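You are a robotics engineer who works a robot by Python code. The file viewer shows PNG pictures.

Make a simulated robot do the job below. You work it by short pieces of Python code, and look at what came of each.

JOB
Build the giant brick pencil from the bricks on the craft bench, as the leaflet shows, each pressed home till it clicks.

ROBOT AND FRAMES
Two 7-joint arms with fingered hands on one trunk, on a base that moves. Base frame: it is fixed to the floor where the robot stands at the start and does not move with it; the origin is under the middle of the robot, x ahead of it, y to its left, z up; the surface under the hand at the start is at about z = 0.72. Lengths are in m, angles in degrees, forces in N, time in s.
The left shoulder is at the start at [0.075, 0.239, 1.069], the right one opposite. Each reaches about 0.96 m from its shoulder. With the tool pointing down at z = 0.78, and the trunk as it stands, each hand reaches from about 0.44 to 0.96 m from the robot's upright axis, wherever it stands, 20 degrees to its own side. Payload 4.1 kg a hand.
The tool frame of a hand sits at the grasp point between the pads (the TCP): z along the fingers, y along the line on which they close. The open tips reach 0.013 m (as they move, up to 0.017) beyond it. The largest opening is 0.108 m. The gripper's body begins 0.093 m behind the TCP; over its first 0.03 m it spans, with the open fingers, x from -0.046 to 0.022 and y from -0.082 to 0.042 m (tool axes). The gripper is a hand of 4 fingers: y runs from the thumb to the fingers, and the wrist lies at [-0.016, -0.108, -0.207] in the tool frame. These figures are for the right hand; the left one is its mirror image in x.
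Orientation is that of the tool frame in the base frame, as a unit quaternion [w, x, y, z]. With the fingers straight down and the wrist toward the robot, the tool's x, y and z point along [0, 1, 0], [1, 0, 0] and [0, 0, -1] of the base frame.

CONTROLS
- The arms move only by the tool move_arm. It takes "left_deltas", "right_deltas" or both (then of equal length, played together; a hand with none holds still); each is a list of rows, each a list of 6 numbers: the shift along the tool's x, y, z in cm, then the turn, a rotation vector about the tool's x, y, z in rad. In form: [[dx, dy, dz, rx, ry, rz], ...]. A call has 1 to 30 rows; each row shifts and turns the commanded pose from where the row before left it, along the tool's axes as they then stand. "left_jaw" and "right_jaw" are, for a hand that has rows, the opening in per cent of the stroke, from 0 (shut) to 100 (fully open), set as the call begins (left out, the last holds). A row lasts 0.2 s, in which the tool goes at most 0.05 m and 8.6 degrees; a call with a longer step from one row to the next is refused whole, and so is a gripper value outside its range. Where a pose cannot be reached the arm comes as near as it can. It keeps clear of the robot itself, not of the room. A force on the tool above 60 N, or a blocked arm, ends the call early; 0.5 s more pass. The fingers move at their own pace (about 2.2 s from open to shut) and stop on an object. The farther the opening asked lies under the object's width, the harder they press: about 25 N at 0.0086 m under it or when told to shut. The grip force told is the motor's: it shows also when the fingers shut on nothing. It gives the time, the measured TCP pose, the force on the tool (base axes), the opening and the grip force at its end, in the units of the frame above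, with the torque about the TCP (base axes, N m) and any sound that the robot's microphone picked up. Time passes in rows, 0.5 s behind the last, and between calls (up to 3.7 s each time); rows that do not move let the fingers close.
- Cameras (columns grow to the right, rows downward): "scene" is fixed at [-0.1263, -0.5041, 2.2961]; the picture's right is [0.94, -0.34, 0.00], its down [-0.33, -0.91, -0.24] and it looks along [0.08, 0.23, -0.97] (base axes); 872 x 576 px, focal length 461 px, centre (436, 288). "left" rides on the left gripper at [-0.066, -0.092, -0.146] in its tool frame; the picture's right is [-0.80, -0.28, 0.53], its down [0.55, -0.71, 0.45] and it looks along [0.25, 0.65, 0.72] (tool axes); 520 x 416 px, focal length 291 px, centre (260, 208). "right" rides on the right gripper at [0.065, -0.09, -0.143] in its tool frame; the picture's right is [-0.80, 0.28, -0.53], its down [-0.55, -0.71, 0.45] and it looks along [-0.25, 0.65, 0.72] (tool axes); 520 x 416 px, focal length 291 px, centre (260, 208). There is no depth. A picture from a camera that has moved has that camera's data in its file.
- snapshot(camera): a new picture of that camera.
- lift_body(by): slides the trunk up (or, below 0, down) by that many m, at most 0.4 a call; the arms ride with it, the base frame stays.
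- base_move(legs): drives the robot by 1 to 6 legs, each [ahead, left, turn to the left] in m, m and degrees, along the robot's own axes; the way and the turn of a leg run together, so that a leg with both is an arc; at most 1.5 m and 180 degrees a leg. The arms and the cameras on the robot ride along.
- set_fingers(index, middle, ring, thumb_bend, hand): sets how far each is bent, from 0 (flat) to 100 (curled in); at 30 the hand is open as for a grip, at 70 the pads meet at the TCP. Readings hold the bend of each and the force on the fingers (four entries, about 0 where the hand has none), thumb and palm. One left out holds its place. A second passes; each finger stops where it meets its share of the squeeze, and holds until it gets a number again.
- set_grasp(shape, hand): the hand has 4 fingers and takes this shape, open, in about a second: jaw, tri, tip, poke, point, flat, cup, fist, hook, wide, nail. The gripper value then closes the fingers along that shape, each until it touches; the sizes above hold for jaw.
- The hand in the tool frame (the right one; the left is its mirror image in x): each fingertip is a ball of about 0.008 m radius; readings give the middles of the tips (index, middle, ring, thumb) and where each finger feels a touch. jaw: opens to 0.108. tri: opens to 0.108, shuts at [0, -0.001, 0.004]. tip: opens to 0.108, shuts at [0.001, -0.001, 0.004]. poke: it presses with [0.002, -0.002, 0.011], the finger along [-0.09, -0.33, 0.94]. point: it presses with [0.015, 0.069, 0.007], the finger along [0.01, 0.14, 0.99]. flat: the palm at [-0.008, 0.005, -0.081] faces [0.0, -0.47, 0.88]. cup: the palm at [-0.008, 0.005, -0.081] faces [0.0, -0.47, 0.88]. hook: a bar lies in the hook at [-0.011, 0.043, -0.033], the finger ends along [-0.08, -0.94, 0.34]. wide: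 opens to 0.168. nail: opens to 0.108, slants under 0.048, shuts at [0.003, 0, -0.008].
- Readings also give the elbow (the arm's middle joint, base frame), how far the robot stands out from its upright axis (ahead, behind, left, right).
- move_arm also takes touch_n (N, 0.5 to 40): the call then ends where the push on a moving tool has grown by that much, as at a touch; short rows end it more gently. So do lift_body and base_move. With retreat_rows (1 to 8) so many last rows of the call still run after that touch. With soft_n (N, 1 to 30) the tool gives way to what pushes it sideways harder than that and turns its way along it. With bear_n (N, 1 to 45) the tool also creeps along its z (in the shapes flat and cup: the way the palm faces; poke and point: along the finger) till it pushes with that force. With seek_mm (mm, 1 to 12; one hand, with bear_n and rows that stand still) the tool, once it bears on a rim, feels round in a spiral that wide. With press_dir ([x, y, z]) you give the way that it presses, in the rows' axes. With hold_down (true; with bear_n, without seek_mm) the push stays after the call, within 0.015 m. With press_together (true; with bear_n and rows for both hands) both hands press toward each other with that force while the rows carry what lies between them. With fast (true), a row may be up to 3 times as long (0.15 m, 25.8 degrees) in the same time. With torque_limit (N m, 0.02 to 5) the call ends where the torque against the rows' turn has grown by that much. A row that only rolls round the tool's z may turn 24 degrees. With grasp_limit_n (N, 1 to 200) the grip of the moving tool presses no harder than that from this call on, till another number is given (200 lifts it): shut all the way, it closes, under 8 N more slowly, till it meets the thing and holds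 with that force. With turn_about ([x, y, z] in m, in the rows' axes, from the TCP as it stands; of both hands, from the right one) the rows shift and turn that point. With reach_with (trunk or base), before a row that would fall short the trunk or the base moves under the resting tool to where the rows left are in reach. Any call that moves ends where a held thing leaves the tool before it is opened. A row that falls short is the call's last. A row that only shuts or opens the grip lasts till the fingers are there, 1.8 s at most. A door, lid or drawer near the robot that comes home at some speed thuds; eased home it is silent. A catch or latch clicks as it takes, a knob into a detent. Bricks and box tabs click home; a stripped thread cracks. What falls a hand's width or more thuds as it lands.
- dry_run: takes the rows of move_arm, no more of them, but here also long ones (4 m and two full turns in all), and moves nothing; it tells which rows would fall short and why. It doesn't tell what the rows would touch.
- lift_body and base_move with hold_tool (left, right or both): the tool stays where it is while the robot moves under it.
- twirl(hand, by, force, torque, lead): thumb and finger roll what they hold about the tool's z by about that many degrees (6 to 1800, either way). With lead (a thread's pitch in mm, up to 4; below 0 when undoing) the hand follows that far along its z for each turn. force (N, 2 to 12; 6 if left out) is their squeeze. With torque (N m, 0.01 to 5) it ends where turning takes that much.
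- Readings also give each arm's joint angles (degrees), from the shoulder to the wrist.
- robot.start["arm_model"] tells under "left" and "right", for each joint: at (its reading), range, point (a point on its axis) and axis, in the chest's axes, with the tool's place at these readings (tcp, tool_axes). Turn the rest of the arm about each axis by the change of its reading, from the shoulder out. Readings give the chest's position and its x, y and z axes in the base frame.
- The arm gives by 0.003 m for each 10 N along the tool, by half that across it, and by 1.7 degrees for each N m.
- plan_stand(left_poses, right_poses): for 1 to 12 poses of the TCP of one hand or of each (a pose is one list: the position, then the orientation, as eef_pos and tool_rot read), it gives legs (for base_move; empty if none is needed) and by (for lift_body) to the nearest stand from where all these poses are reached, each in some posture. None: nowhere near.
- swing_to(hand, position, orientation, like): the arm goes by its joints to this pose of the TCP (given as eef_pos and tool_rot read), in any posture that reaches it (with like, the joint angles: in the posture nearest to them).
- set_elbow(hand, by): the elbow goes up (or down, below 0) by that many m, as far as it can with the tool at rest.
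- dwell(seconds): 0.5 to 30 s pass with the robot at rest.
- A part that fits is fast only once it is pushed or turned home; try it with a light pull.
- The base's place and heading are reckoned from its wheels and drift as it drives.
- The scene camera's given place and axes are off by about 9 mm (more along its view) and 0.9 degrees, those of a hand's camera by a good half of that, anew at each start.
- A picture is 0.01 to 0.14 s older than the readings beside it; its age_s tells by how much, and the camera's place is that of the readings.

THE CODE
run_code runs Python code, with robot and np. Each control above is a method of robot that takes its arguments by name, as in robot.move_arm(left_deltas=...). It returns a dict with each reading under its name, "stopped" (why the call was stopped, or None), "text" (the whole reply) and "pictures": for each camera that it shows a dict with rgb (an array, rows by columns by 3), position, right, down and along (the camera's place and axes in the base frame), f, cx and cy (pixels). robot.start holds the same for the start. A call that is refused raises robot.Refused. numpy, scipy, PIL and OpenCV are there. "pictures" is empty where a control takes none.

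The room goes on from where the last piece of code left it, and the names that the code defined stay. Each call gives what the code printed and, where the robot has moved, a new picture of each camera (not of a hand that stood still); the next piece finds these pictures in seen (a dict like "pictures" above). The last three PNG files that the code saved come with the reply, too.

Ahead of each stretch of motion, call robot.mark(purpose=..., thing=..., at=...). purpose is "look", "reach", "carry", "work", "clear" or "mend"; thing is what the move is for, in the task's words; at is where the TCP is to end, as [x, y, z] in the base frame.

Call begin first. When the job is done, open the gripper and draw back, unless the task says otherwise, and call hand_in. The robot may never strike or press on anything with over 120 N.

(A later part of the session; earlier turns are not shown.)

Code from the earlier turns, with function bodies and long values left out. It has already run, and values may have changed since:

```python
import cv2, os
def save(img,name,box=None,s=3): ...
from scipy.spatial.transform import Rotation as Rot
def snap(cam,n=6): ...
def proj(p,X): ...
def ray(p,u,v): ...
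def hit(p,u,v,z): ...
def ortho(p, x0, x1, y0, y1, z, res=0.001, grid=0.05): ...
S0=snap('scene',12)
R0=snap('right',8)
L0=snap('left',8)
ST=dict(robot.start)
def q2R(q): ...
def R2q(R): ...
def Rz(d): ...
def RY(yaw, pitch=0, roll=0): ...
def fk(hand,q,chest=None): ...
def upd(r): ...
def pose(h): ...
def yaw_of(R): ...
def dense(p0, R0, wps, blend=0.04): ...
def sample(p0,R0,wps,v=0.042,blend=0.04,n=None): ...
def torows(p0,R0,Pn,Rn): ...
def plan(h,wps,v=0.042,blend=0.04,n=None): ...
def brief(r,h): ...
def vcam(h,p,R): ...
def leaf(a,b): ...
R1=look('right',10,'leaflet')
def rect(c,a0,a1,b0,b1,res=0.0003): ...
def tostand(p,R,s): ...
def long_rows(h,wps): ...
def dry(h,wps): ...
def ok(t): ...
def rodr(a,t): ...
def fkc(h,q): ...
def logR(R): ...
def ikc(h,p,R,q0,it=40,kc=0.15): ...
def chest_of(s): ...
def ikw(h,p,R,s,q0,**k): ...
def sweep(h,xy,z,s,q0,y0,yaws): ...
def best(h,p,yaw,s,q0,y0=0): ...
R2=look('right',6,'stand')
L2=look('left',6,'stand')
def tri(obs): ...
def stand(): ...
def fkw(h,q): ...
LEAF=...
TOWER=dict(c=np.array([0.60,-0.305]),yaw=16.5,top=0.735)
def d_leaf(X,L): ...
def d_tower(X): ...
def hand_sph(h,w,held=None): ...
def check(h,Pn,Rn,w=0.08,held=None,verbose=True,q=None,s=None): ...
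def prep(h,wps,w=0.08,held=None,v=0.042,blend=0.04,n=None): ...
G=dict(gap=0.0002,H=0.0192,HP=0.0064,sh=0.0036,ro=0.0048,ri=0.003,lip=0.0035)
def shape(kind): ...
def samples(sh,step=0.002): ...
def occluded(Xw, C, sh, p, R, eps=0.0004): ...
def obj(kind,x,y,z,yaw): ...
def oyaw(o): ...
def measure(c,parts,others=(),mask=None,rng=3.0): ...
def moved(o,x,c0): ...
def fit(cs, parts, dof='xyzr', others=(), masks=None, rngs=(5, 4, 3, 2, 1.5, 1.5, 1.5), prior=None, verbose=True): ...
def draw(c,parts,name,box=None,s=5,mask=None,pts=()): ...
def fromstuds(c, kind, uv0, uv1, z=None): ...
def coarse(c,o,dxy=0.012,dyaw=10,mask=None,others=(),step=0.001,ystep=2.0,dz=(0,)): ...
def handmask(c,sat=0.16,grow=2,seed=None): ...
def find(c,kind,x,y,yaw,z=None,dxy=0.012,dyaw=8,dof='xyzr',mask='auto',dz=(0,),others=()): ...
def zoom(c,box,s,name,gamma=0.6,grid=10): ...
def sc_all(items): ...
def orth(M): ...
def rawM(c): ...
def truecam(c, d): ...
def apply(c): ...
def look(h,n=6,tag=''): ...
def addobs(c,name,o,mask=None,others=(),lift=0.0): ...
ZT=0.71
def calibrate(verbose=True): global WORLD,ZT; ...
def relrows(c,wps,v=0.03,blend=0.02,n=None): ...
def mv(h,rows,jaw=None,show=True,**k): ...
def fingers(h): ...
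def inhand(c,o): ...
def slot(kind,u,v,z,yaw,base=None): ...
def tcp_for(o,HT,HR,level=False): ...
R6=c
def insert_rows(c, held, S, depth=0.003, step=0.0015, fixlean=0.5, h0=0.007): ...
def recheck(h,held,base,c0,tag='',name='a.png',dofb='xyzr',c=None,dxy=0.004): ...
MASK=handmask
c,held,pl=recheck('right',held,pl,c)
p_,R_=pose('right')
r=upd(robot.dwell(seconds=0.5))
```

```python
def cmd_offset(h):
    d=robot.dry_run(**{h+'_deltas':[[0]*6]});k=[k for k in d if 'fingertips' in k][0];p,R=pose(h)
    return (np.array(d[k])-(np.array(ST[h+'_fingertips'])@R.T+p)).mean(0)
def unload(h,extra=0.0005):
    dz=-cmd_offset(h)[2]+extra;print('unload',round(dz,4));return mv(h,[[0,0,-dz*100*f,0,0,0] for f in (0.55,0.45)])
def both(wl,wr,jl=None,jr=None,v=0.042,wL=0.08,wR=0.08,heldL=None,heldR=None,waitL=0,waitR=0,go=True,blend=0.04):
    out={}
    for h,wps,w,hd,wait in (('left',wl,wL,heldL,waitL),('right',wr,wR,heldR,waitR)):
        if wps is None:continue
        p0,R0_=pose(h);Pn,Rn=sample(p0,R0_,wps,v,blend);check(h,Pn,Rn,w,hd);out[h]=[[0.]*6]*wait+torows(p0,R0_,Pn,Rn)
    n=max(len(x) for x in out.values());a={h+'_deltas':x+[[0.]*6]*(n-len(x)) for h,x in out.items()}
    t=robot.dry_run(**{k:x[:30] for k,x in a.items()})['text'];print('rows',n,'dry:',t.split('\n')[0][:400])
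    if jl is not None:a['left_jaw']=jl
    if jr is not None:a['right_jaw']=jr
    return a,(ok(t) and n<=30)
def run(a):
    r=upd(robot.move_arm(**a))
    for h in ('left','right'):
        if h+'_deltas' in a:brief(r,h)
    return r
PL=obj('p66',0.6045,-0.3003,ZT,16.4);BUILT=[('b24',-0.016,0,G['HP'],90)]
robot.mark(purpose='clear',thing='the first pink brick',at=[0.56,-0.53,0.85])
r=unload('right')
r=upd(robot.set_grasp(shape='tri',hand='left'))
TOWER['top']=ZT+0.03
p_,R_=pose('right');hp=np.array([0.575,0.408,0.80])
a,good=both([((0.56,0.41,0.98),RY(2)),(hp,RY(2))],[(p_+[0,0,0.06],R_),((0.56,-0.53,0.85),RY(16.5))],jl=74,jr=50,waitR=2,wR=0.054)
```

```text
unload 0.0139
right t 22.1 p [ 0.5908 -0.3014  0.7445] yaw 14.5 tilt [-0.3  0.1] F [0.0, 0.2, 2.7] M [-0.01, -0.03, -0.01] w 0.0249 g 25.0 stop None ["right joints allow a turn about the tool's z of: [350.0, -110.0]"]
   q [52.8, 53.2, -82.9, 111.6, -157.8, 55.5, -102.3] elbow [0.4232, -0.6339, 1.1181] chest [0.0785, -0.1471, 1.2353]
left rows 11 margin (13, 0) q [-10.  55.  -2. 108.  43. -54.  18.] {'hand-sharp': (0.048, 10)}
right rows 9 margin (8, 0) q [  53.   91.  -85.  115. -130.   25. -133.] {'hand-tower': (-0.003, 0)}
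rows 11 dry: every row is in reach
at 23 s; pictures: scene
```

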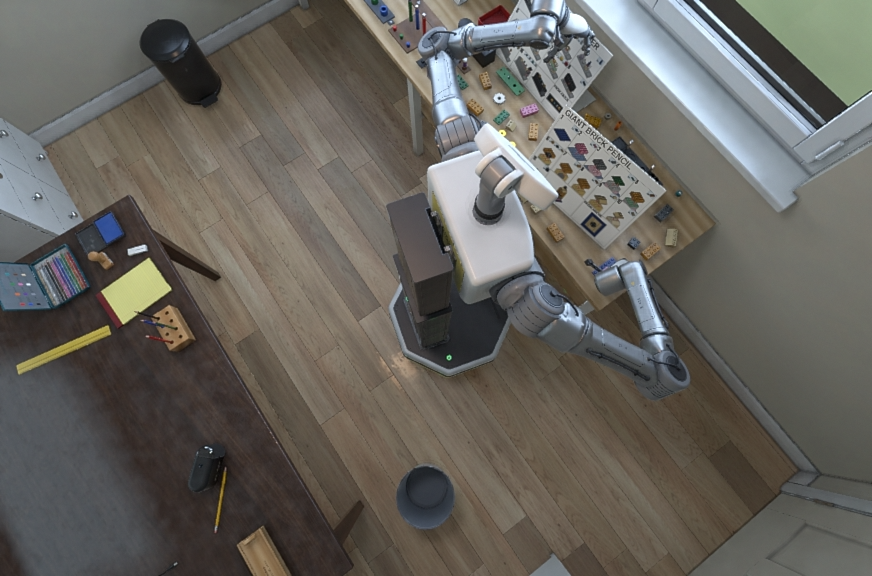

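```python
a,good=both([((0.56,0.41,0.98),RY(2)),(hp,RY(2))],[(p_+[0,0,0.065],R_),((0.58,-0.50,0.85),RY(16.5))],jl=74,jr=50,waitR=2,wR=0.054)
a['right_deltas'][0]=[0,0,-0.1,0,0,0]
if good:
    robot.mark(purpose='reach',thing='the second pink brick',at=list(hp))
    r=run(a);fingers('left')
    c=look('left',8,'pink2');m=handmask(c);cr=look('right',6,'park')
    for nm,kind in (('pink2','b24'),('oC','b24'),('green1','p24')):
        o=find(c,kind,*WORLD[nm],dxy=0.006,dyaw=3,mask=m);addobs(c,nm,o,m)
        if nm=='pink2':tg=o
    draw(c,[tg],'a.png',mask=m)
    def model(base=None):
        base=PL if base is None else base
        return [base]+[slot(*b,base) for b in BUILT]
    ms=coarse(cr,model(),0.005,2);ms=fit(cr,ms,'xyzr',rngs=(2,1.5,1.5));draw(cr,ms,'b.png')
```

```text
left rows 11 margin (13, 0) q [-10.  55.  -2. 108.  43. -54.  18.] {'hand-sharp': (0.048, 10)}
right rows 8 margin (9, 0) q [  56.   87.  -84.  115. -132.   29. -129.] {'hand-tower': (-0.003, 0)}
rows 11 dry: every row is in reach
left t 26.3 p [0.5736 0.4072 0.802 ] yaw 1.8 tilt [-0.1  0.2] F [-0.4, 0.6, 0.7] M [-0.01, -0.03, 0.01] w 0.0812 g 0.1 stop None ["left joints allow a turn about the tool's z of: [200.0, -220.0]", "right joints allow a turn about the tool's z of: [340.0, -10.0]"]
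   q [-7.9, 45.9, 6.2, 108.0, 41.5, -62.5, 9.0] elbow [0.1275, 0.3669, 0.9716] chest [0.0782, -0.1487, 1.2364]
right t 26.3 p [ 0.5822 -0.5013  0.8494] yaw 16.8 tilt [-0.2  0.1] F [-0.6, 0.0, 0.4] M [0.01, 0.0, -0.01] w 0.0536 g 0.1 stop None ["left joints allow a turn about the tool's z of: [200.0, -220.0]", "right joints allow a turn about the tool's z of: [340.0, -10.0]"]
   q [60.8, 86.3, -90.3, 114.3, -134.1, 27.4, -125.9] elbow [0.309, -0.7381, 1.2697] chest [0.0782, -0.1487, 1.2364]
    {'bend': [41.0, 40.0, 95.0, 39.0], 'finger forces': [0.0, 0.1, 0.0, 0.1, 0.0, 0.0], 'fingertips': [[-0.0091, 0.0475, 0.0042], [0.0105, 0.047, 0.0039], [0.0271, -0.0078, -0.0596], [0.0044, -0.0479, 0.004]]}
b24 [0.5834 0.4048 0.7202] yaw 1.94 lean [0. 0.] inl 327/335 rms 0.18 sd [0.15 0.11 0.33 0.11]
b24 [0.5632 0.3137 0.7201] yaw 62.86 lean [0. 0.] inl 301/328 rms 0.26 sd [0.11 0.06 0.29 0.11]
p24 [0.4753 0.42   0.7152] yaw 26.22 lean [0. 0.] inl 49/50 rms 0.25 sd [0.51 1.77 4.53 0.85]
p66 [ 0.6022 -0.3012  0.7213] yaw 16.15 lean [0. 0.] inl 1004/1073 rms 0.23 sd [0.09 0.1  0.18 0.05]
at 26 s; pictures: scene, right, left, a.png, b.png
```

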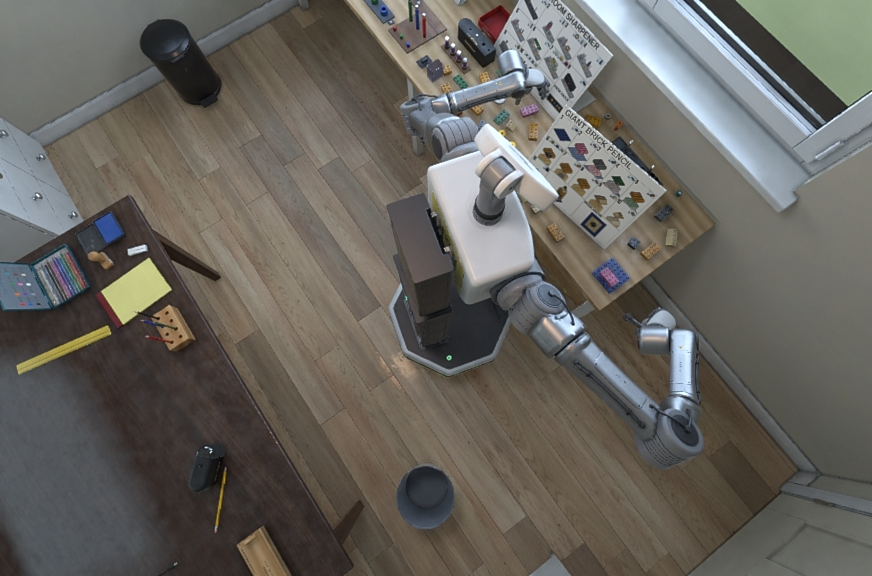

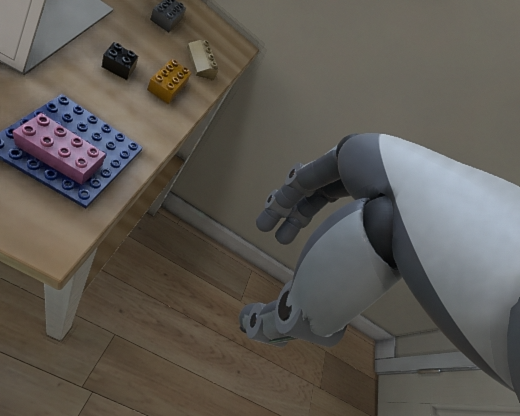

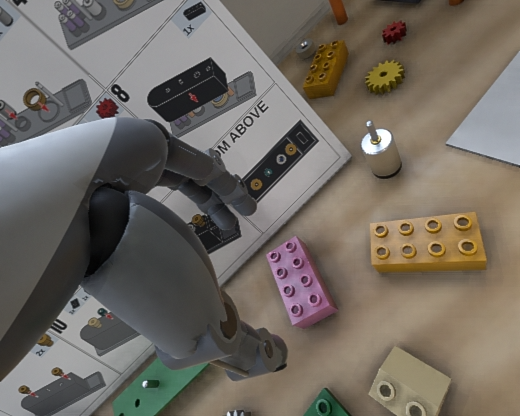

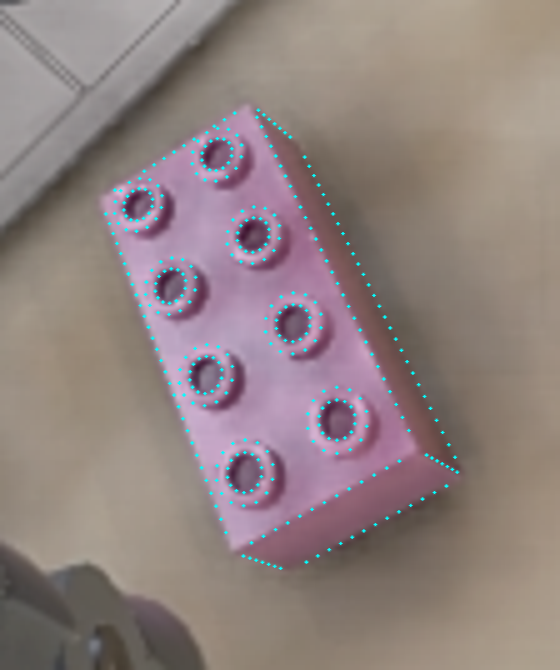

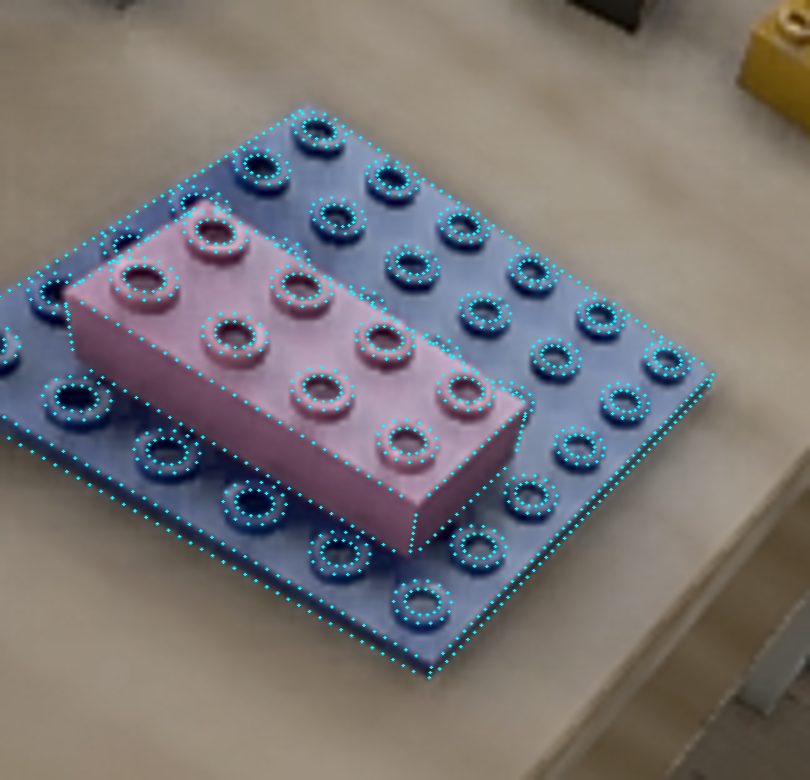

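```python
PL=ms[0]
def grasp(h,c,o,yaw,thing,zg=0.0195,dx=0.0,dy=0.0,jaw=None,v=0.02,close=0,**k):
    Rg=RY(yaw);g=np.array([o['p'][0],o['p'][1],o['p'][2]+zg])-Rg@[dx,dy,0]
    robot.mark(purpose='reach',thing=thing,at=list(g))
    up=min(0.03,(c['pc'][2]-g[2])*0.6)
    r=mv(h,relrows(c,[(g+[0,0,up],Rg),(g,Rg)],v=v,blend=0.012),jaw=jaw,show=False)
    if r['stopped'] or np.linalg.norm(r[h+'_ft_force'])>2.5 or max(r[h+'_finger forces'])>1: brief(r,h);fingers(h);raise RuntimeError('touched on the way down')
    r=mv(h,[[0]*6],jaw=close,**k);fingers(h)
    c2=look(h,6,thing+' held');m=MASK(c2)
    q=coarse(c2,o,0.004,4,m,step=0.0005,ystep=1);q=fit(c2,q,'xyzrt',masks=m,rngs=(2,2,1.5,1.5,1.5));HT,HR=inhand(c2,q);draw(c2,[q],'a.png',mask=m,s=5)
    return c2,q,HT,HR
c,held,HT,HR=grasp('left',c,tg,oyaw(tg),'the second pink brick',dx=0.0,dy=-0.0003)
```

```text
left t 29.0 p [0.5835 0.4049 0.7401] yaw 2.1 tilt [0.1 0.1] F [0.1, 0.0, 0.4] M [-0.01, 0.0, 0.0] w 0.0575 g 25.1 stop None ["left joints allow a turn about the tool's z of: [190.0, -210.0]"]
   q [-5.9, 41.8, 2.2, 99.5, 38.1, -56.1, 6.2] elbow [0.1375, 0.3491, 0.9504] chest [0.0782, -0.1488, 1.2364]
    {'bend': [50.0, 49.0, 96.0, 48.0], 'finger forces': [6.6, 5.7, 0.0, 0.1, 12.3, 0.0], 'fingertips': [[-0.0095, 0.0352, 0.0043], [0.0092, 0.0362, 0.0031], [0.0271, -0.0074, -0.0605], [0.0035, -0.0389, 0.0029]], 'touch': [[-0.0088, 0.0294, 0.0037], [0.0087, 0.0309, 0.0043], None, [0.005, -0.0329, 0.0036]]}
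b24 [0.5799 0.404  0.7207] yaw 0.64 lean [ 0.09 -0.7 ] inl 294/310 rms 0.20 sd [0.19 0.15 0.3  0.22 0.27 0.14]
  in hand [-0.1 -2.9 19. ] z axis [-0.66 -0.07] x axis angle 91.55
at 29 s; pictures: scene, left, a.png
```

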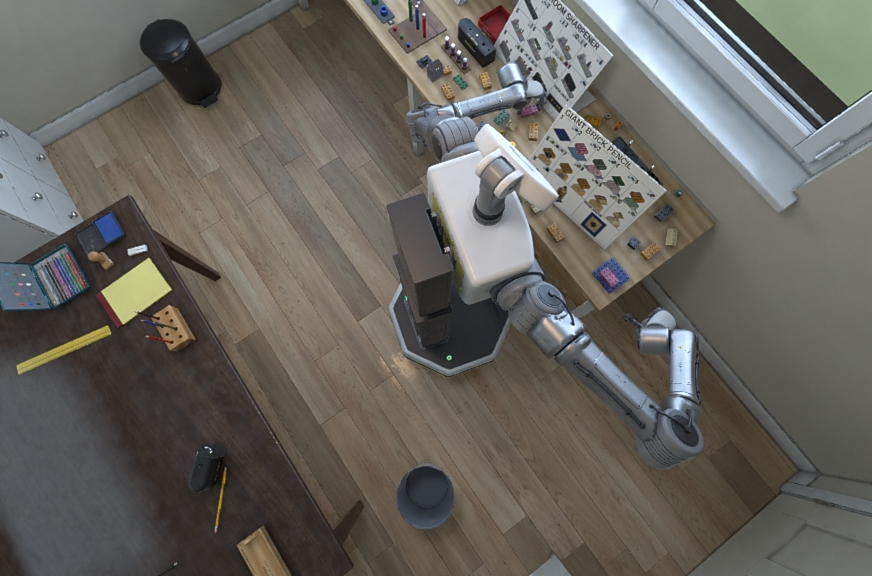

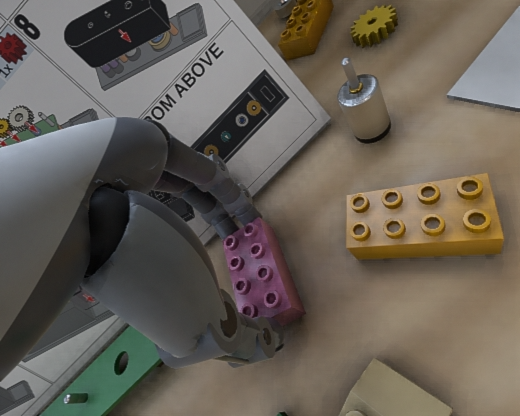

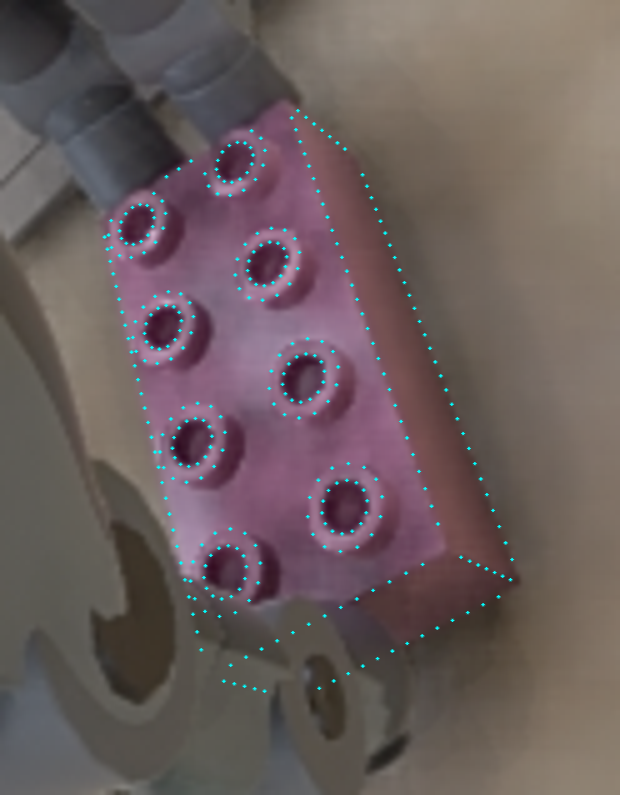

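```python
POLY={('left',57):[(0,148),(100,116),(160,120),(172,135),(218,155),(250,195),(256,212),(226,230),(205,215),(200,232),(222,288),(238,303),(243,320),(268,316),(286,328),(285,353),(252,368),(222,360),(160,364),(85,287),(0,388)]}
def polymask(P_,grow=1):
    m=np.zeros((416,520),np.uint8);cv2.fillPoly(m,[np.array(P_,np.int32)],1);return cv2.dilate(m,np.ones((2*grow+1,2*grow+1),np.uint8))>0
def MASK(c):
    ks=[k for k in POLY if k[0]==c['hand'] and abs(k[1]-c.get('w',0.108)*1000)<4]
    if ks:return polymask(POLY[min(ks,key=lambda k:abs(k[1]-c['w']*1000))])
    return handmask(c)
held=fit(c,held,'xyzrt',masks=MASK(c),rngs=(1.5,1.5,1.5));HT,HR=inhand(c,held)
def slot_for(kind,u,v,z,yaw,HR,hyaw,base=None):
    # of the brick's equivalent turns, take the one that gives the wanted hand yaw
    opts=[0,180] if kind in('b24','p24') else [0,90,180,270] if kind in('b22','rnd') else [0]
    return min(opts,key=lambda a:abs((yaw_of(slot(kind,u,v,z,yaw+a,base)['R']@HR.T)-hyaw+180)%360-180))+yaw
def carry(h,c,HT,HR,spec,hyaw,via,thing,hover=0.014,up=0.03,w=0.064,hs=(0.016,0.032),other=None,v=0.042,jo=None):
    spec=spec[:4]+(slot_for(*spec,HR,hyaw),);S=slot(*spec);p,R=tcp_for(S,HT,HR,True);hov=p+[0,0,hover]
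    wps=[(np.array(a,float),RY(b) if b is not None else R) for a,b in via]+[(hov+[0,0,up],R),(hov,R)]
    a,good=both(wps if h=='left' else other,wps if h=='right' else other,v=v,wL=w,wR=w,heldL=hs if h=='left' else None,heldR=hs if h=='right' else None,blend=0.03,**({} if jo is None else {'jr' if h=='left' else 'jl':jo}))
    return spec,p,a,good
p0=pose('left')[0]
spec,pf,a,good=carry('left',c,HT,HR,('b24',0.016,0,G['HP'],90),-73.5,[(p0+[-0.003,0,0.05],2),((0.52,0.34,0.88),-35),((0.50,0.17,0.91),-68),((0.56,-0.05,0.87),None),((0.60,-0.24,0.81),None)],'pink2',hover=0.025,up=0.015)
print(spec,pf)
```

```text
b24 [0.5799 0.404  0.7207] yaw 0.63 lean [ 0.03 -0.68] inl 292/303 rms 0.20 sd [0.2  0.16 0.32 0.23 0.27 0.13]
  in hand [-0.1 -2.8 19. ] z axis [-0.64 -0.13] x axis angle 91.57
left rows 25 margin (8, 12) q [ 42.  11. -62.  91.  41. -60.   1.] {'hand-pencil': (-0.002, 9), 'hand-sharp': (0.025, 0), 'hand-tower': (0.004, 24), 'arm-pencil': (0.042, 24)}
rows 25 dry: every row is in reach
('b24', 0.016, 0, 0.0064, 270) [ 0.61855009 -0.29939807  0.74675877]
at 29 s; pictures: scene
```

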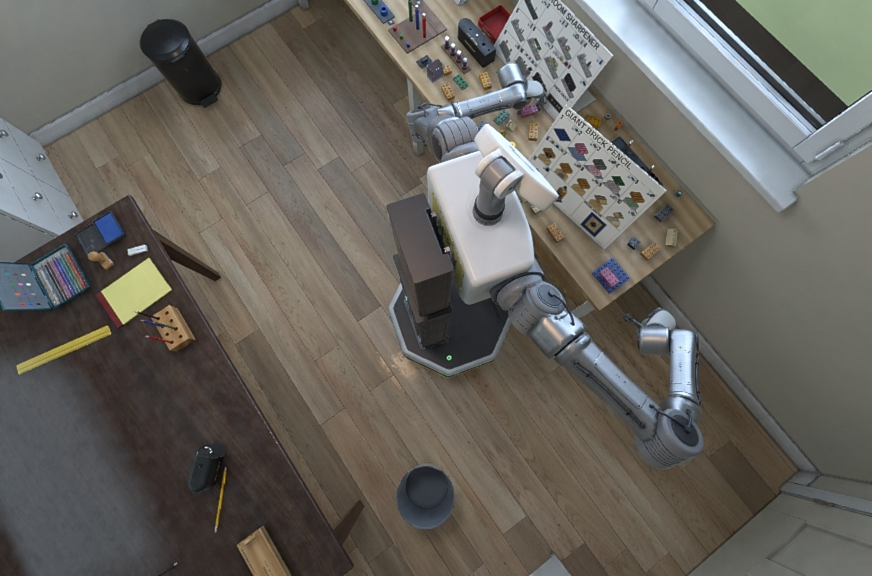

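```python
for via in ([(p0+[-0.003,0,0.05],2),((0.48,0.34,0.90),-35),((0.48,0.19,0.93),-62),((0.53,0.02,0.92),None),((0.595,-0.24,0.81),None)],
            [(p0+[-0.003,0,0.05],2),((0.48,0.33,0.88),-45),((0.47,0.18,0.89),-70),((0.52,0.0,0.88),None),((0.595,-0.24,0.81),None)],
            [(p0+[-0.003,0,0.05],2),((0.50,0.35,0.93),-35),((0.51,0.18,0.96),-62),((0.55,0.0,0.93),None),((0.595,-0.24,0.81),None)]):
    spec,pf,a,good=carry('left',c,HT,HR,('b24',0.016,0,G['HP'],90),-73.5,via,'pink2',hover=0.025,up=0.015)
```

```text
left rows 25 margin (3, 12) q [ 43.  12. -63.  91.  42. -59.   2.] {'hand-pencil': (0.035, 9), 'hand-sharp': (0.025, 0), 'hand-tower': (0.004, 24), 'arm-pencil': (0.043, 24)}
rows 25 dry: every row is in reach
left rows 26 margin (5, 13) q [ 42.  11. -61.  91.  41. -60.   1.] {'hand-pencil': (0.023, 10), 'hand-sharp': (0.025, 0), 'hand-tower': (0.004, 25), 'arm-pencil': (0.042, 25)}
rows 26 dry: every row is in reach
left rows 25 margin (5, 12) q [ 43.  12. -63.  91.  42. -58.   3.] {'hand-pencil': (0.028, 9), 'hand-sharp': (0.025, 0), 'hand-tower': (0.004, 24), 'arm-pencil': (0.043, 24)}
rows 25 dry: every row is in reach
at 29 s; pictures: scene
```

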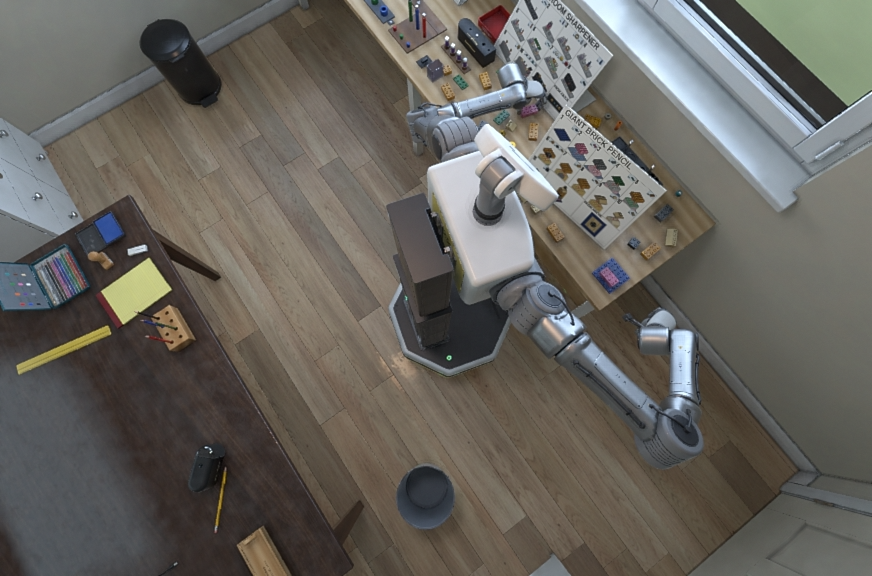

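```python
print('BL',hit(R1,5,238,0.722),'BR',hit(R6,176,170,0.722),hit(R0,200.8,339.3,0.722),'TR',tri([(R0,287,173),(R2,294,252)]),hit(R0,287,173,0.972),hit(R2,294,252,0.972),'TL',hit(L2,396,265,0.972),hit(S0,566.3,105.5,0.972))
print('sharp BR',hit(L0,391,169,0.722),hit(L2,359,293,0.722),hit(R2,131,25,0.972))
for via in ([(p0+[-0.003,0,0.05],2),((0.485,0.35,0.89),-50),((0.475,0.19,0.92),-82),((0.525,0.02,0.91),-80),((0.595,-0.24,0.81),None)],
            [(p0+[-0.003,0,0.05],2),((0.48,0.34,0.90),-45),((0.48,0.19,0.93),-75),((0.535,0.02,0.92),None),((0.595,-0.24,0.81),None)]):
    spec,pf,a,good=carry('left',c,HT,HR,('b24',0.016,0,G['HP'],90),-73.5,via,'pink2',hover=0.025,up=0.015)
```

```text
BL [0.45355499 0.17682144 0.722     ] BR [ 0.62348799 -0.20483896  0.722     ] [ 0.62017364 -0.21032137  0.722     ] TR (array([ 0.7577, -0.1469,  0.9858]), [0.0005, 0.0005]) [ 0.77378093 -0.15234864  0.972     ] [ 0.77957362 -0.14618936  0.972     ] TL [0.59561603 0.23848472 0.972     ] [0.60330811 0.24381497 0.972     ]
sharp BR [0.66987271 0.31442968 0.722     ] [0.67091605 0.31452143 0.722     ] [0.83425619 0.38715626 0.972     ]
left rows 28 margin (7, 15) q [ 42.  11. -62.  91.  42. -60.   2.] {'hand-pencil': (0.032, 11), 'hand-sharp': (0.025, 0), 'hand-tower': (0.004, 27), 'arm-pencil': (0.042, 27)}
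rows 28 dry: every row is in reach
left rows 27 margin (6, 15) q [ 43.  12. -63.  91.  42. -59.   2.] {'hand-pencil': (0.034, 10), 'hand-sharp': (0.025, 0), 'hand-tower': (0.004, 26), 'arm-pencil': (0.043, 26)}
rows 27 dry: every row is in reach
at 29 s; pictures: scene
```

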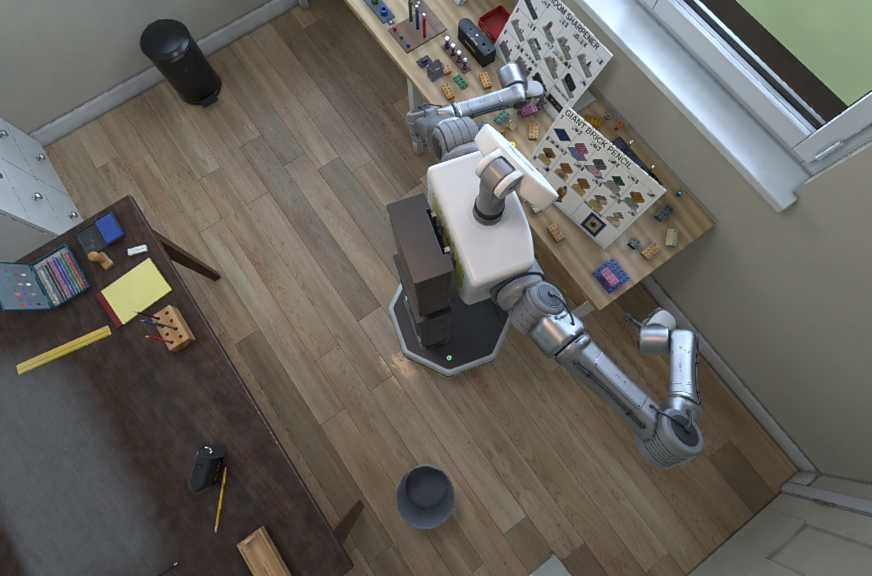

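```python
LEAF['pencil']=(np.array([0.4535,0.177,0.722]),np.array([0.622,-0.207,0.722]),np.array([0.140,0.062,0.26]))
LEAF['sharp']=(np.array([0.560,0.768,0.722]),np.array([0.670,0.3145,0.722]),np.array([0.153,0.047,0.258]))
via=[(p0+[-0.003,0,0.05],2),((0.47,0.34,0.90),-48),((0.468,0.19,0.925),-78),((0.525,0.02,0.915),None),((0.595,-0.24,0.815),None)]
spec,pf,a,good=carry('left',c,HT,HR,('b24',0.016,0,G['HP'],90),-73.5,via,'pink2',hover=0.028,up=0.012,v=0.046)
def athover(h,HT,HR,kind,name='a.png',dofb='xyzr',dxy=0.005):
    c=look(h,8,'hover');m=MASK(c)
    hd=dict(kind=kind,p=c['pc']+c['Rc']@HT,R=c['Rc']@HR);hd=coarse(c,hd,0.003,2,m,step=0.0005,ystep=1);hd=fit(c,hd,'xyzrt',masks=m,rngs=(2,2,1.5,1.5,1.5));inhand(c,hd)
    ms=coarse(c,model(),dxy,2,m,[hd],step=0.001,ystep=1);ms=fit(c,ms,dofb,others=[hd],masks=m,rngs=(2.5,2,1.5,1.5,1.5))
    print('  rel to base mm',(ms[0]['R'].T@(hd['p']-ms[0]['p'])*1e3).round(1),'yaw %.2f'%(oyaw(hd)-oyaw(ms[0])),'pc',c['pc'].round(4))
    if name:draw(c,[hd]+ms,name,mask=m,s=6)
    return c,hd,ms[0]
if good:
    robot.mark(purpose='carry',thing='the second pink brick',at=list(pf))
    r=run(a);fingers('left')
    c,held,pl=athover('left',HT,HR,'b24')
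```

```text
left rows 25 margin (5, 14) q [ 42.  12. -62.  91.  42. -60.   2.] {'hand-pencil': (0.035, 9), 'hand-sharp': (0.022, 0), 'hand-tower': (0.007, 24), 'arm-pencil': (0.032, 24)}
rows 25 dry: every row is in reach
left t 35.3 p [ 0.6181 -0.3007  0.777 ] yaw -72.4 tilt [-0.2 -0. ] F [-0.4, 0.0, -0.4] M [-0.01, 0.01, 0.01] w 0.0512 g 25.5 stop None ["left joints allow a turn about the tool's z of: [90.0, -50.0]"]
   q [38.6, 8.2, -56.5, 91.2, 38.9, -64.2, -2.8] elbow [0.4056, 0.0886, 0.946] chest [0.0788, -0.1506, 1.2363]
    {'bend': [50.0, 50.0, 100.0, 55.0], 'finger forces': [12.3, 12.6, 0.1, 0.0, 25.0, 0.0], 'fingertips': [[-0.01, 0.034, 0.0043], [0.0105, 0.0347, 0.0044], [0.0274, -0.0044, -0.0715], [0.0035, -0.0389, 0.0029]], 'touch': [[-0.0105, 0.0294, 0.0044], [0.0099, 0.0304, 0.0045], None, [0.0045, -0.0333, 0.0032]]}
b24 [ 0.6171 -0.2978  0.7588] yaw -74.00 lean [0.12 0.32] inl 268/294 rms 0.23 sd [0.21 0.16 0.32 0.29 0.24 0.15]
  in hand [-0.3 -3.4 19. ] z axis [ 0.05 -0.09] x axis angle 91.70
p66 [ 0.6037 -0.3018  0.7215] yaw 16.29 lean [0. 0.] inl 766/890 rms 0.27 sd [0.04 0.05 0.12 0.04]
  rel to base mm [14.   0.1 37.3] yaw -90.29 pc [ 0.6184 -0.3009  0.7778]
at 35 s; pictures: scene, left, a.png
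```

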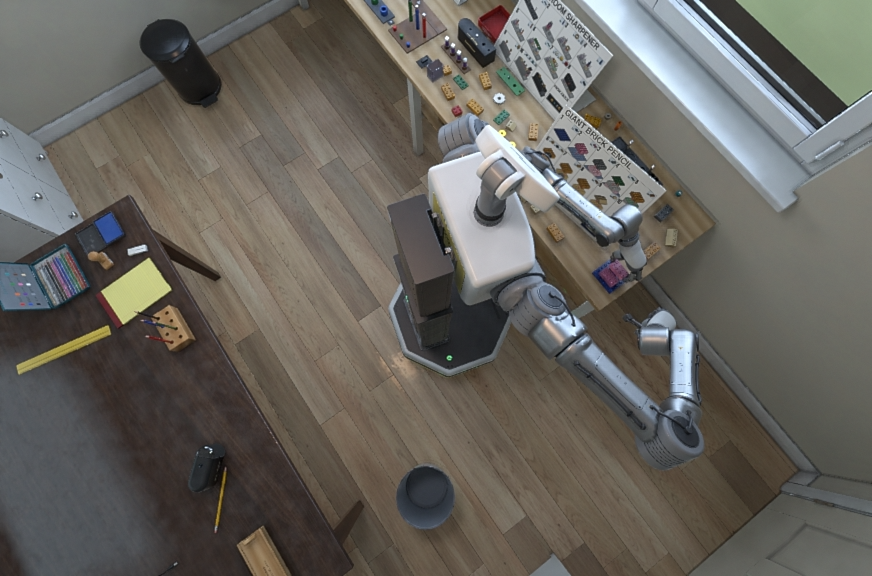

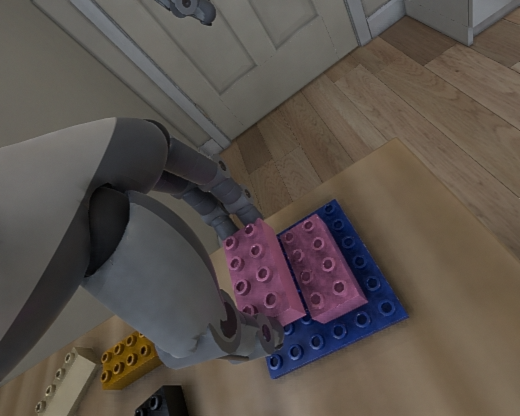

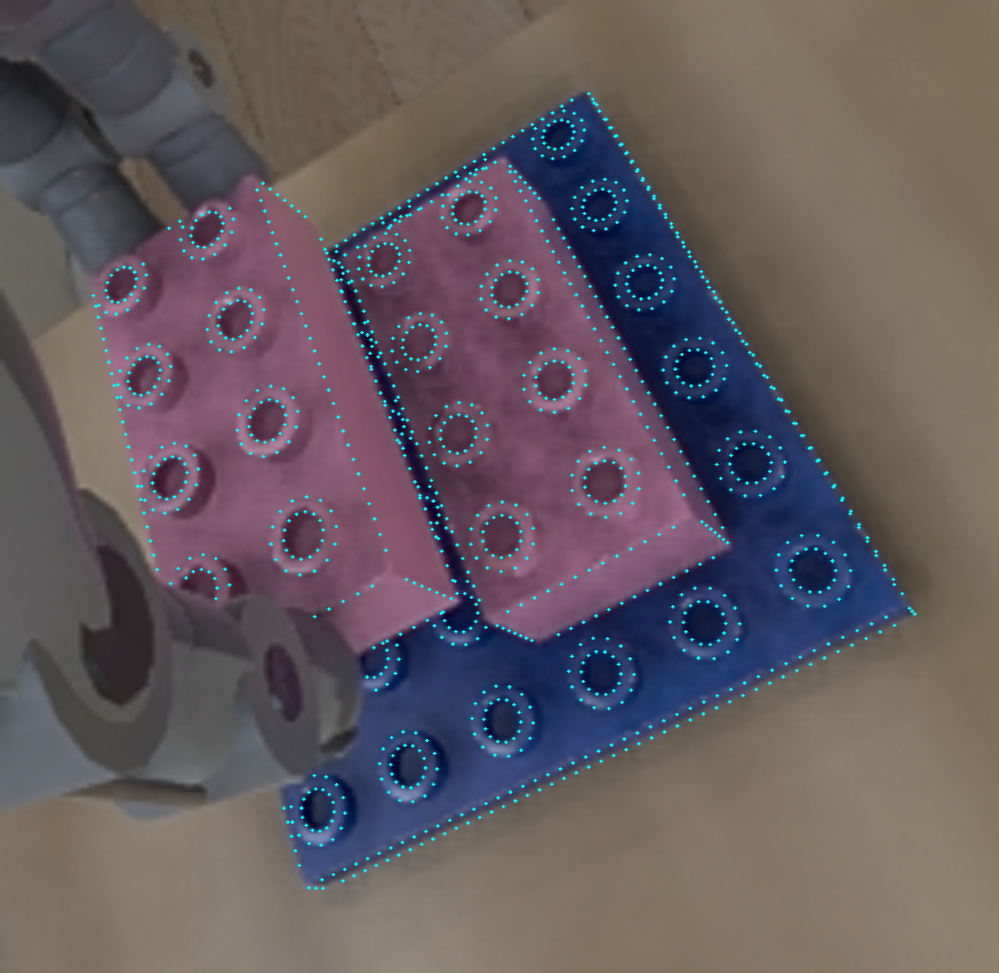

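```python
def insert(h,c,held,base,spec,thing,away=(0,0),fixlean=0.5,touch=4,depth=0.002):
    S=slot(*spec,base);dR=S['R']@held['R'].T;rv=logR(dR);rv[:2]*=fixlean;dR=Rot.from_rotvec(rv).as_matrix()
    R=dR@c['Rc'];p=S['p']-dR@(held['p']-c['pc']);hh=held['p'][2]-S['p'][2];off=base['R']@np.array([away[0],away[1],0.])
    print('  correction mm',((S['p']-held['p'])*1e3).round(1),'deg',np.degrees(rv).round(2))
    Pn=[p+off+[0,0,hh-0.002]]
    n=max(1,int(np.ceil((hh-0.002-0.0095)/0.0045)))
    Pn+=[p+off+[0,0,z] for z in np.linspace(hh-0.002,0.0095,n+1)[1:]]+[p+0.3*off+[0,0,0.0075]]+[p+[0,0,z] for z in np.arange(0.006,-depth-1e-9,-0.0015)]
    robot.mark(purpose='carry',thing=thing,at=list(p))
    r=mv(h,torows(c['pc'],c['Rc'],Pn,[R]*len(Pn)),touch_n=touch);return p
def state(h,c0,held,spec,name='a.png',base=None,c=None):
    global PL
    if c is None:c=look(h,8,'state')
    m=MASK(c);dR=c['Rc']@c0['Rc'].T
    hd=dict(kind=held['kind'],p=c['pc']+dR@(held['p']-c0['pc']),R=dR@held['R'])
    hd=coarse(c,hd,0.003,2,m,step=0.0005,ystep=1,dz=(0,0.002,0.004));hd=fit(c,hd,'xyzrt',masks=m,others=model(base)[-3:],rngs=(2,2,1.5,1.5,1.5));inhand(c,hd)
    ms=coarse(c,model(base),0.004,2,m,[hd],step=0.001,ystep=1);ms=fit(c,ms,'xyzr',others=[hd],masks=m,rngs=(2,1.5,1.5,1.5))
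    S=slot(*spec,ms[0]);e=ms[0]['R'].T@(hd['p']-S['p'])*1e3;rv=np.degrees(ms[0]['R'].T@logR(hd['R']@S['R'].T))
    print('  off slot mm',e.round(1),'deg',rv.round(1),'pc',c['pc'].round(4))
    if name:draw(c,[hd]+ms,name,mask=m,s=6)
    return c,hd,ms[0],e,rv
def press(h,thing,at,n=33,rows=7):
    robot.mark(purpose='work',thing=thing,at=list(at));r=mv(h,[[0]*6]*rows,bear_n=n);fingers(h);return 'click' in r['text']
cr=look('right',8,'side');hd2=fit(cr,coarse(cr,held,0.004,2),'xyzrt',rngs=(2,1.5,1.5));ms2=fit(cr,coarse(cr,model(),0.004,2),'xyzr',others=[hd2],rngs=(2,1.5,1.5));print('right cam rel',(ms2[0]['R'].T@(hd2['p']-ms2[0]['p'])*1e3).round(1))
PL=pl
pf=insert('left',c,held,pl,spec,'the second pink brick',away=(0.0012,0))
c,held,pl,e,rv=state('left',c,held,spec)
if max(abs(e[:2]))<1.0 and e[2]<4.8 and abs(rv[2])<1.5:
    clk=press('left','the second pink brick',pf)
    c,held,pl,e,rv=state('left',c,held,spec,base=pl)
```

```text
b24 [ 0.6182 -0.2965  0.7559] yaw -73.61 lean [-0.06 -0.48] inl 272/316 rms 0.27 sd [0.47 0.55 0.73 0.42 0.33 0.32]
p66 [ 0.6029 -0.3027  0.721 ] yaw 16.18 lean [0. 0.] inl 751/838 rms 0.23 sd [0.11 0.13 0.24 0.06]
right cam rel [16.5  1.7 34.9]
  correction mm [  2.    0.5 -30.9] deg [ 0.16 -0.06  0.29]
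left t 38.2 p [ 0.6205 -0.2988  0.7512] yaw -71.9 tilt [-0.1 -0.1] F [-0.1, 0.3, 1.4] M [0.0, 0.05, -0.01] w 0.0516 g 24.6 stop stopped in row 12 (left hand): the force on the tool changed by as much as was asked; the commanded pose now lies on the row's line, as far along as the tool got ["left joints allow a turn about the tool's z of: [80.0, -50.0]", "stopped in row 12 (left hand): the force on the tool changed by as much as was asked; the commanded pose now lies on the row's line, as far along as the tool got"]
   q [37.5, 7.5, -57.3, 87.5, 38.3, -60.9, -4.3] elbow [0.3974, 0.0845, 0.9409] chest [0.0786, -0.1506, 1.2363]
b24 [ 0.6192 -0.2964  0.7309] yaw -74.06 lean [-0.   -0.04] inl 238/262 rms 0.23 sd [0.23 0.16 0.34 0.28 0.35 0.16]
  in hand [-0.3 -3.7 18.9] z axis [-0.2   0.12] x axis angle 92.20
p66 [ 0.6035 -0.302   0.7205] yaw 16.20 lean [0. 0.] inl 719/831 rms 0.25 sd [0.04 0.04 0.1  0.04]
  off slot mm [0.7 1.1 4. ] deg [ 0.  -0.  -0.3] pc [ 0.6207 -0.2998  0.7498]
at 38 s; pictures: scene, left, a.png
```

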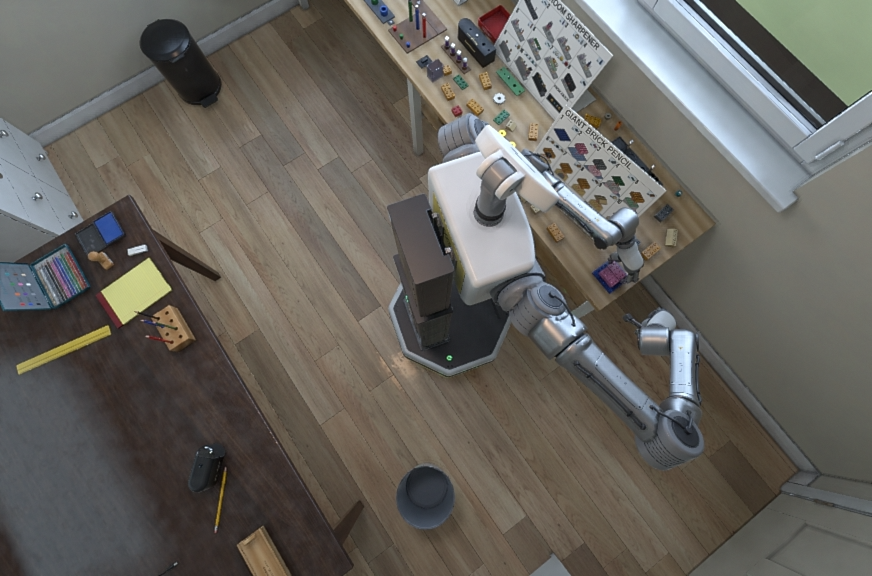

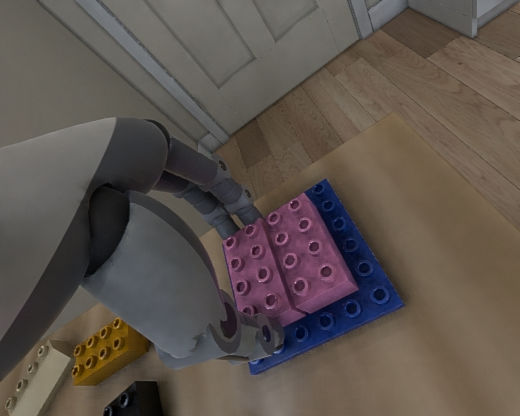

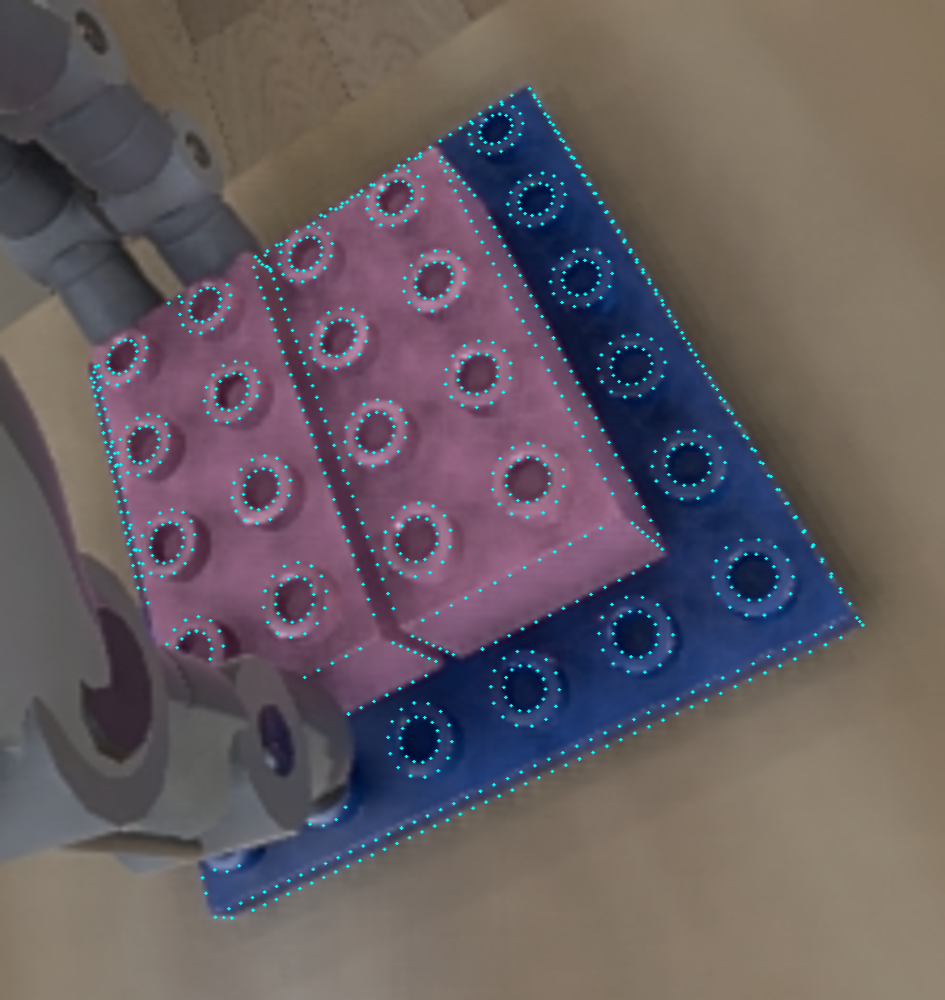

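```python
def relcov(c,hd,ms,m,spec,verbose=False):
    # held brick against its slot, in the base's axes, with covariance, from one camera
    hd=fit(c,hd,'xyzrt',masks=m,others=ms[-3:],rngs=(2,1.5,1.5,1.5),prior=[0,0,0,.03,.03,0],verbose=verbose);C=fit.cov.copy()
    ms=fit(c,ms,'xyzr',others=[hd],masks=m,rngs=(2,1.5,1.5,1.5),verbose=verbose);Cb=np.zeros((6,6));Cb[np.ix_([0,1,2,5],[0,1,2,5])]=fit.cov
    S=slot(*spec,ms[0]);hh=shape(hd['kind'])['h'];B=np.kron(np.eye(2),ms[0]['R'].T)
    x=B@np.r_[hd['p']+hd['R']@[0,0,hh]-S['p']-[0,0,hh],logR(hd['R']@S['R'].T)];C=B@(C+Cb)@B.T*4+np.diag([1e-4]*3+[2e-3]*3)**2
    return x,C,hd,ms
def fuse(L,hh):
    A=sum(np.linalg.inv(C) for x,C in L);x=np.linalg.solve(A,sum(np.linalg.inv(C)@x for x,C in L))
    return x[:3]-np.cross(x[3:],[0,0,hh]),x[3:]
cr=look('right',10,'side');ms2=coarse(cr,model(pl),0.004,2);d_=ms2[0]['p']-pl['p'];hd2=coarse(cr,dict(held,p=held['p']+d_),0.002,1,others=ms2,step=0.0005,ystep=1)
x2,C2,hd2,ms2=relcov(cr,hd2,ms2,None,spec,True);x1,C1,_,_=relcov(c,held,model(pl),MASK(c),spec)
k_=np.array([1e3]*3+[57.3]*3);print((x1*k_).round(2),(np.sqrt(np.diag(C1))*k_).round(2));print((x2*k_).round(2),(np.sqrt(np.diag(C2))*k_).round(2));e_,rv_=fuse([(x1,C1),(x2,C2)],0.0192);print(e_*1e3,np.degrees(rv_))
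draw(cr,[hd2]+ms2,'a.png',s=7)
```

```text
b24 [ 0.6196 -0.2955  0.7297] yaw -73.68 lean [-0.39 -0.4 ] inl 255/283 rms 0.26 sd [0.5  0.54 0.81 0.4  0.41 0.3 ]
p66 [ 0.6027 -0.303   0.7215] yaw 16.17 lean [0. 0.] inl 682/776 rms 0.24 sd [0.12 0.15 0.25 0.07]
[ 0.65  1.04  3.97  0.04 -0.01 -0.26] [0.37 0.45 0.72 0.58 0.69 0.34]
[ 2.18  2.33  1.87  0.28 -0.49  0.15] [1.3  0.8  1.7  0.77 0.87 0.63]
[0.50706347 1.21324124 4.16752539] [-0.00220595  0.03281667 -0.19820858]
at 38 s; pictures: a.png
```

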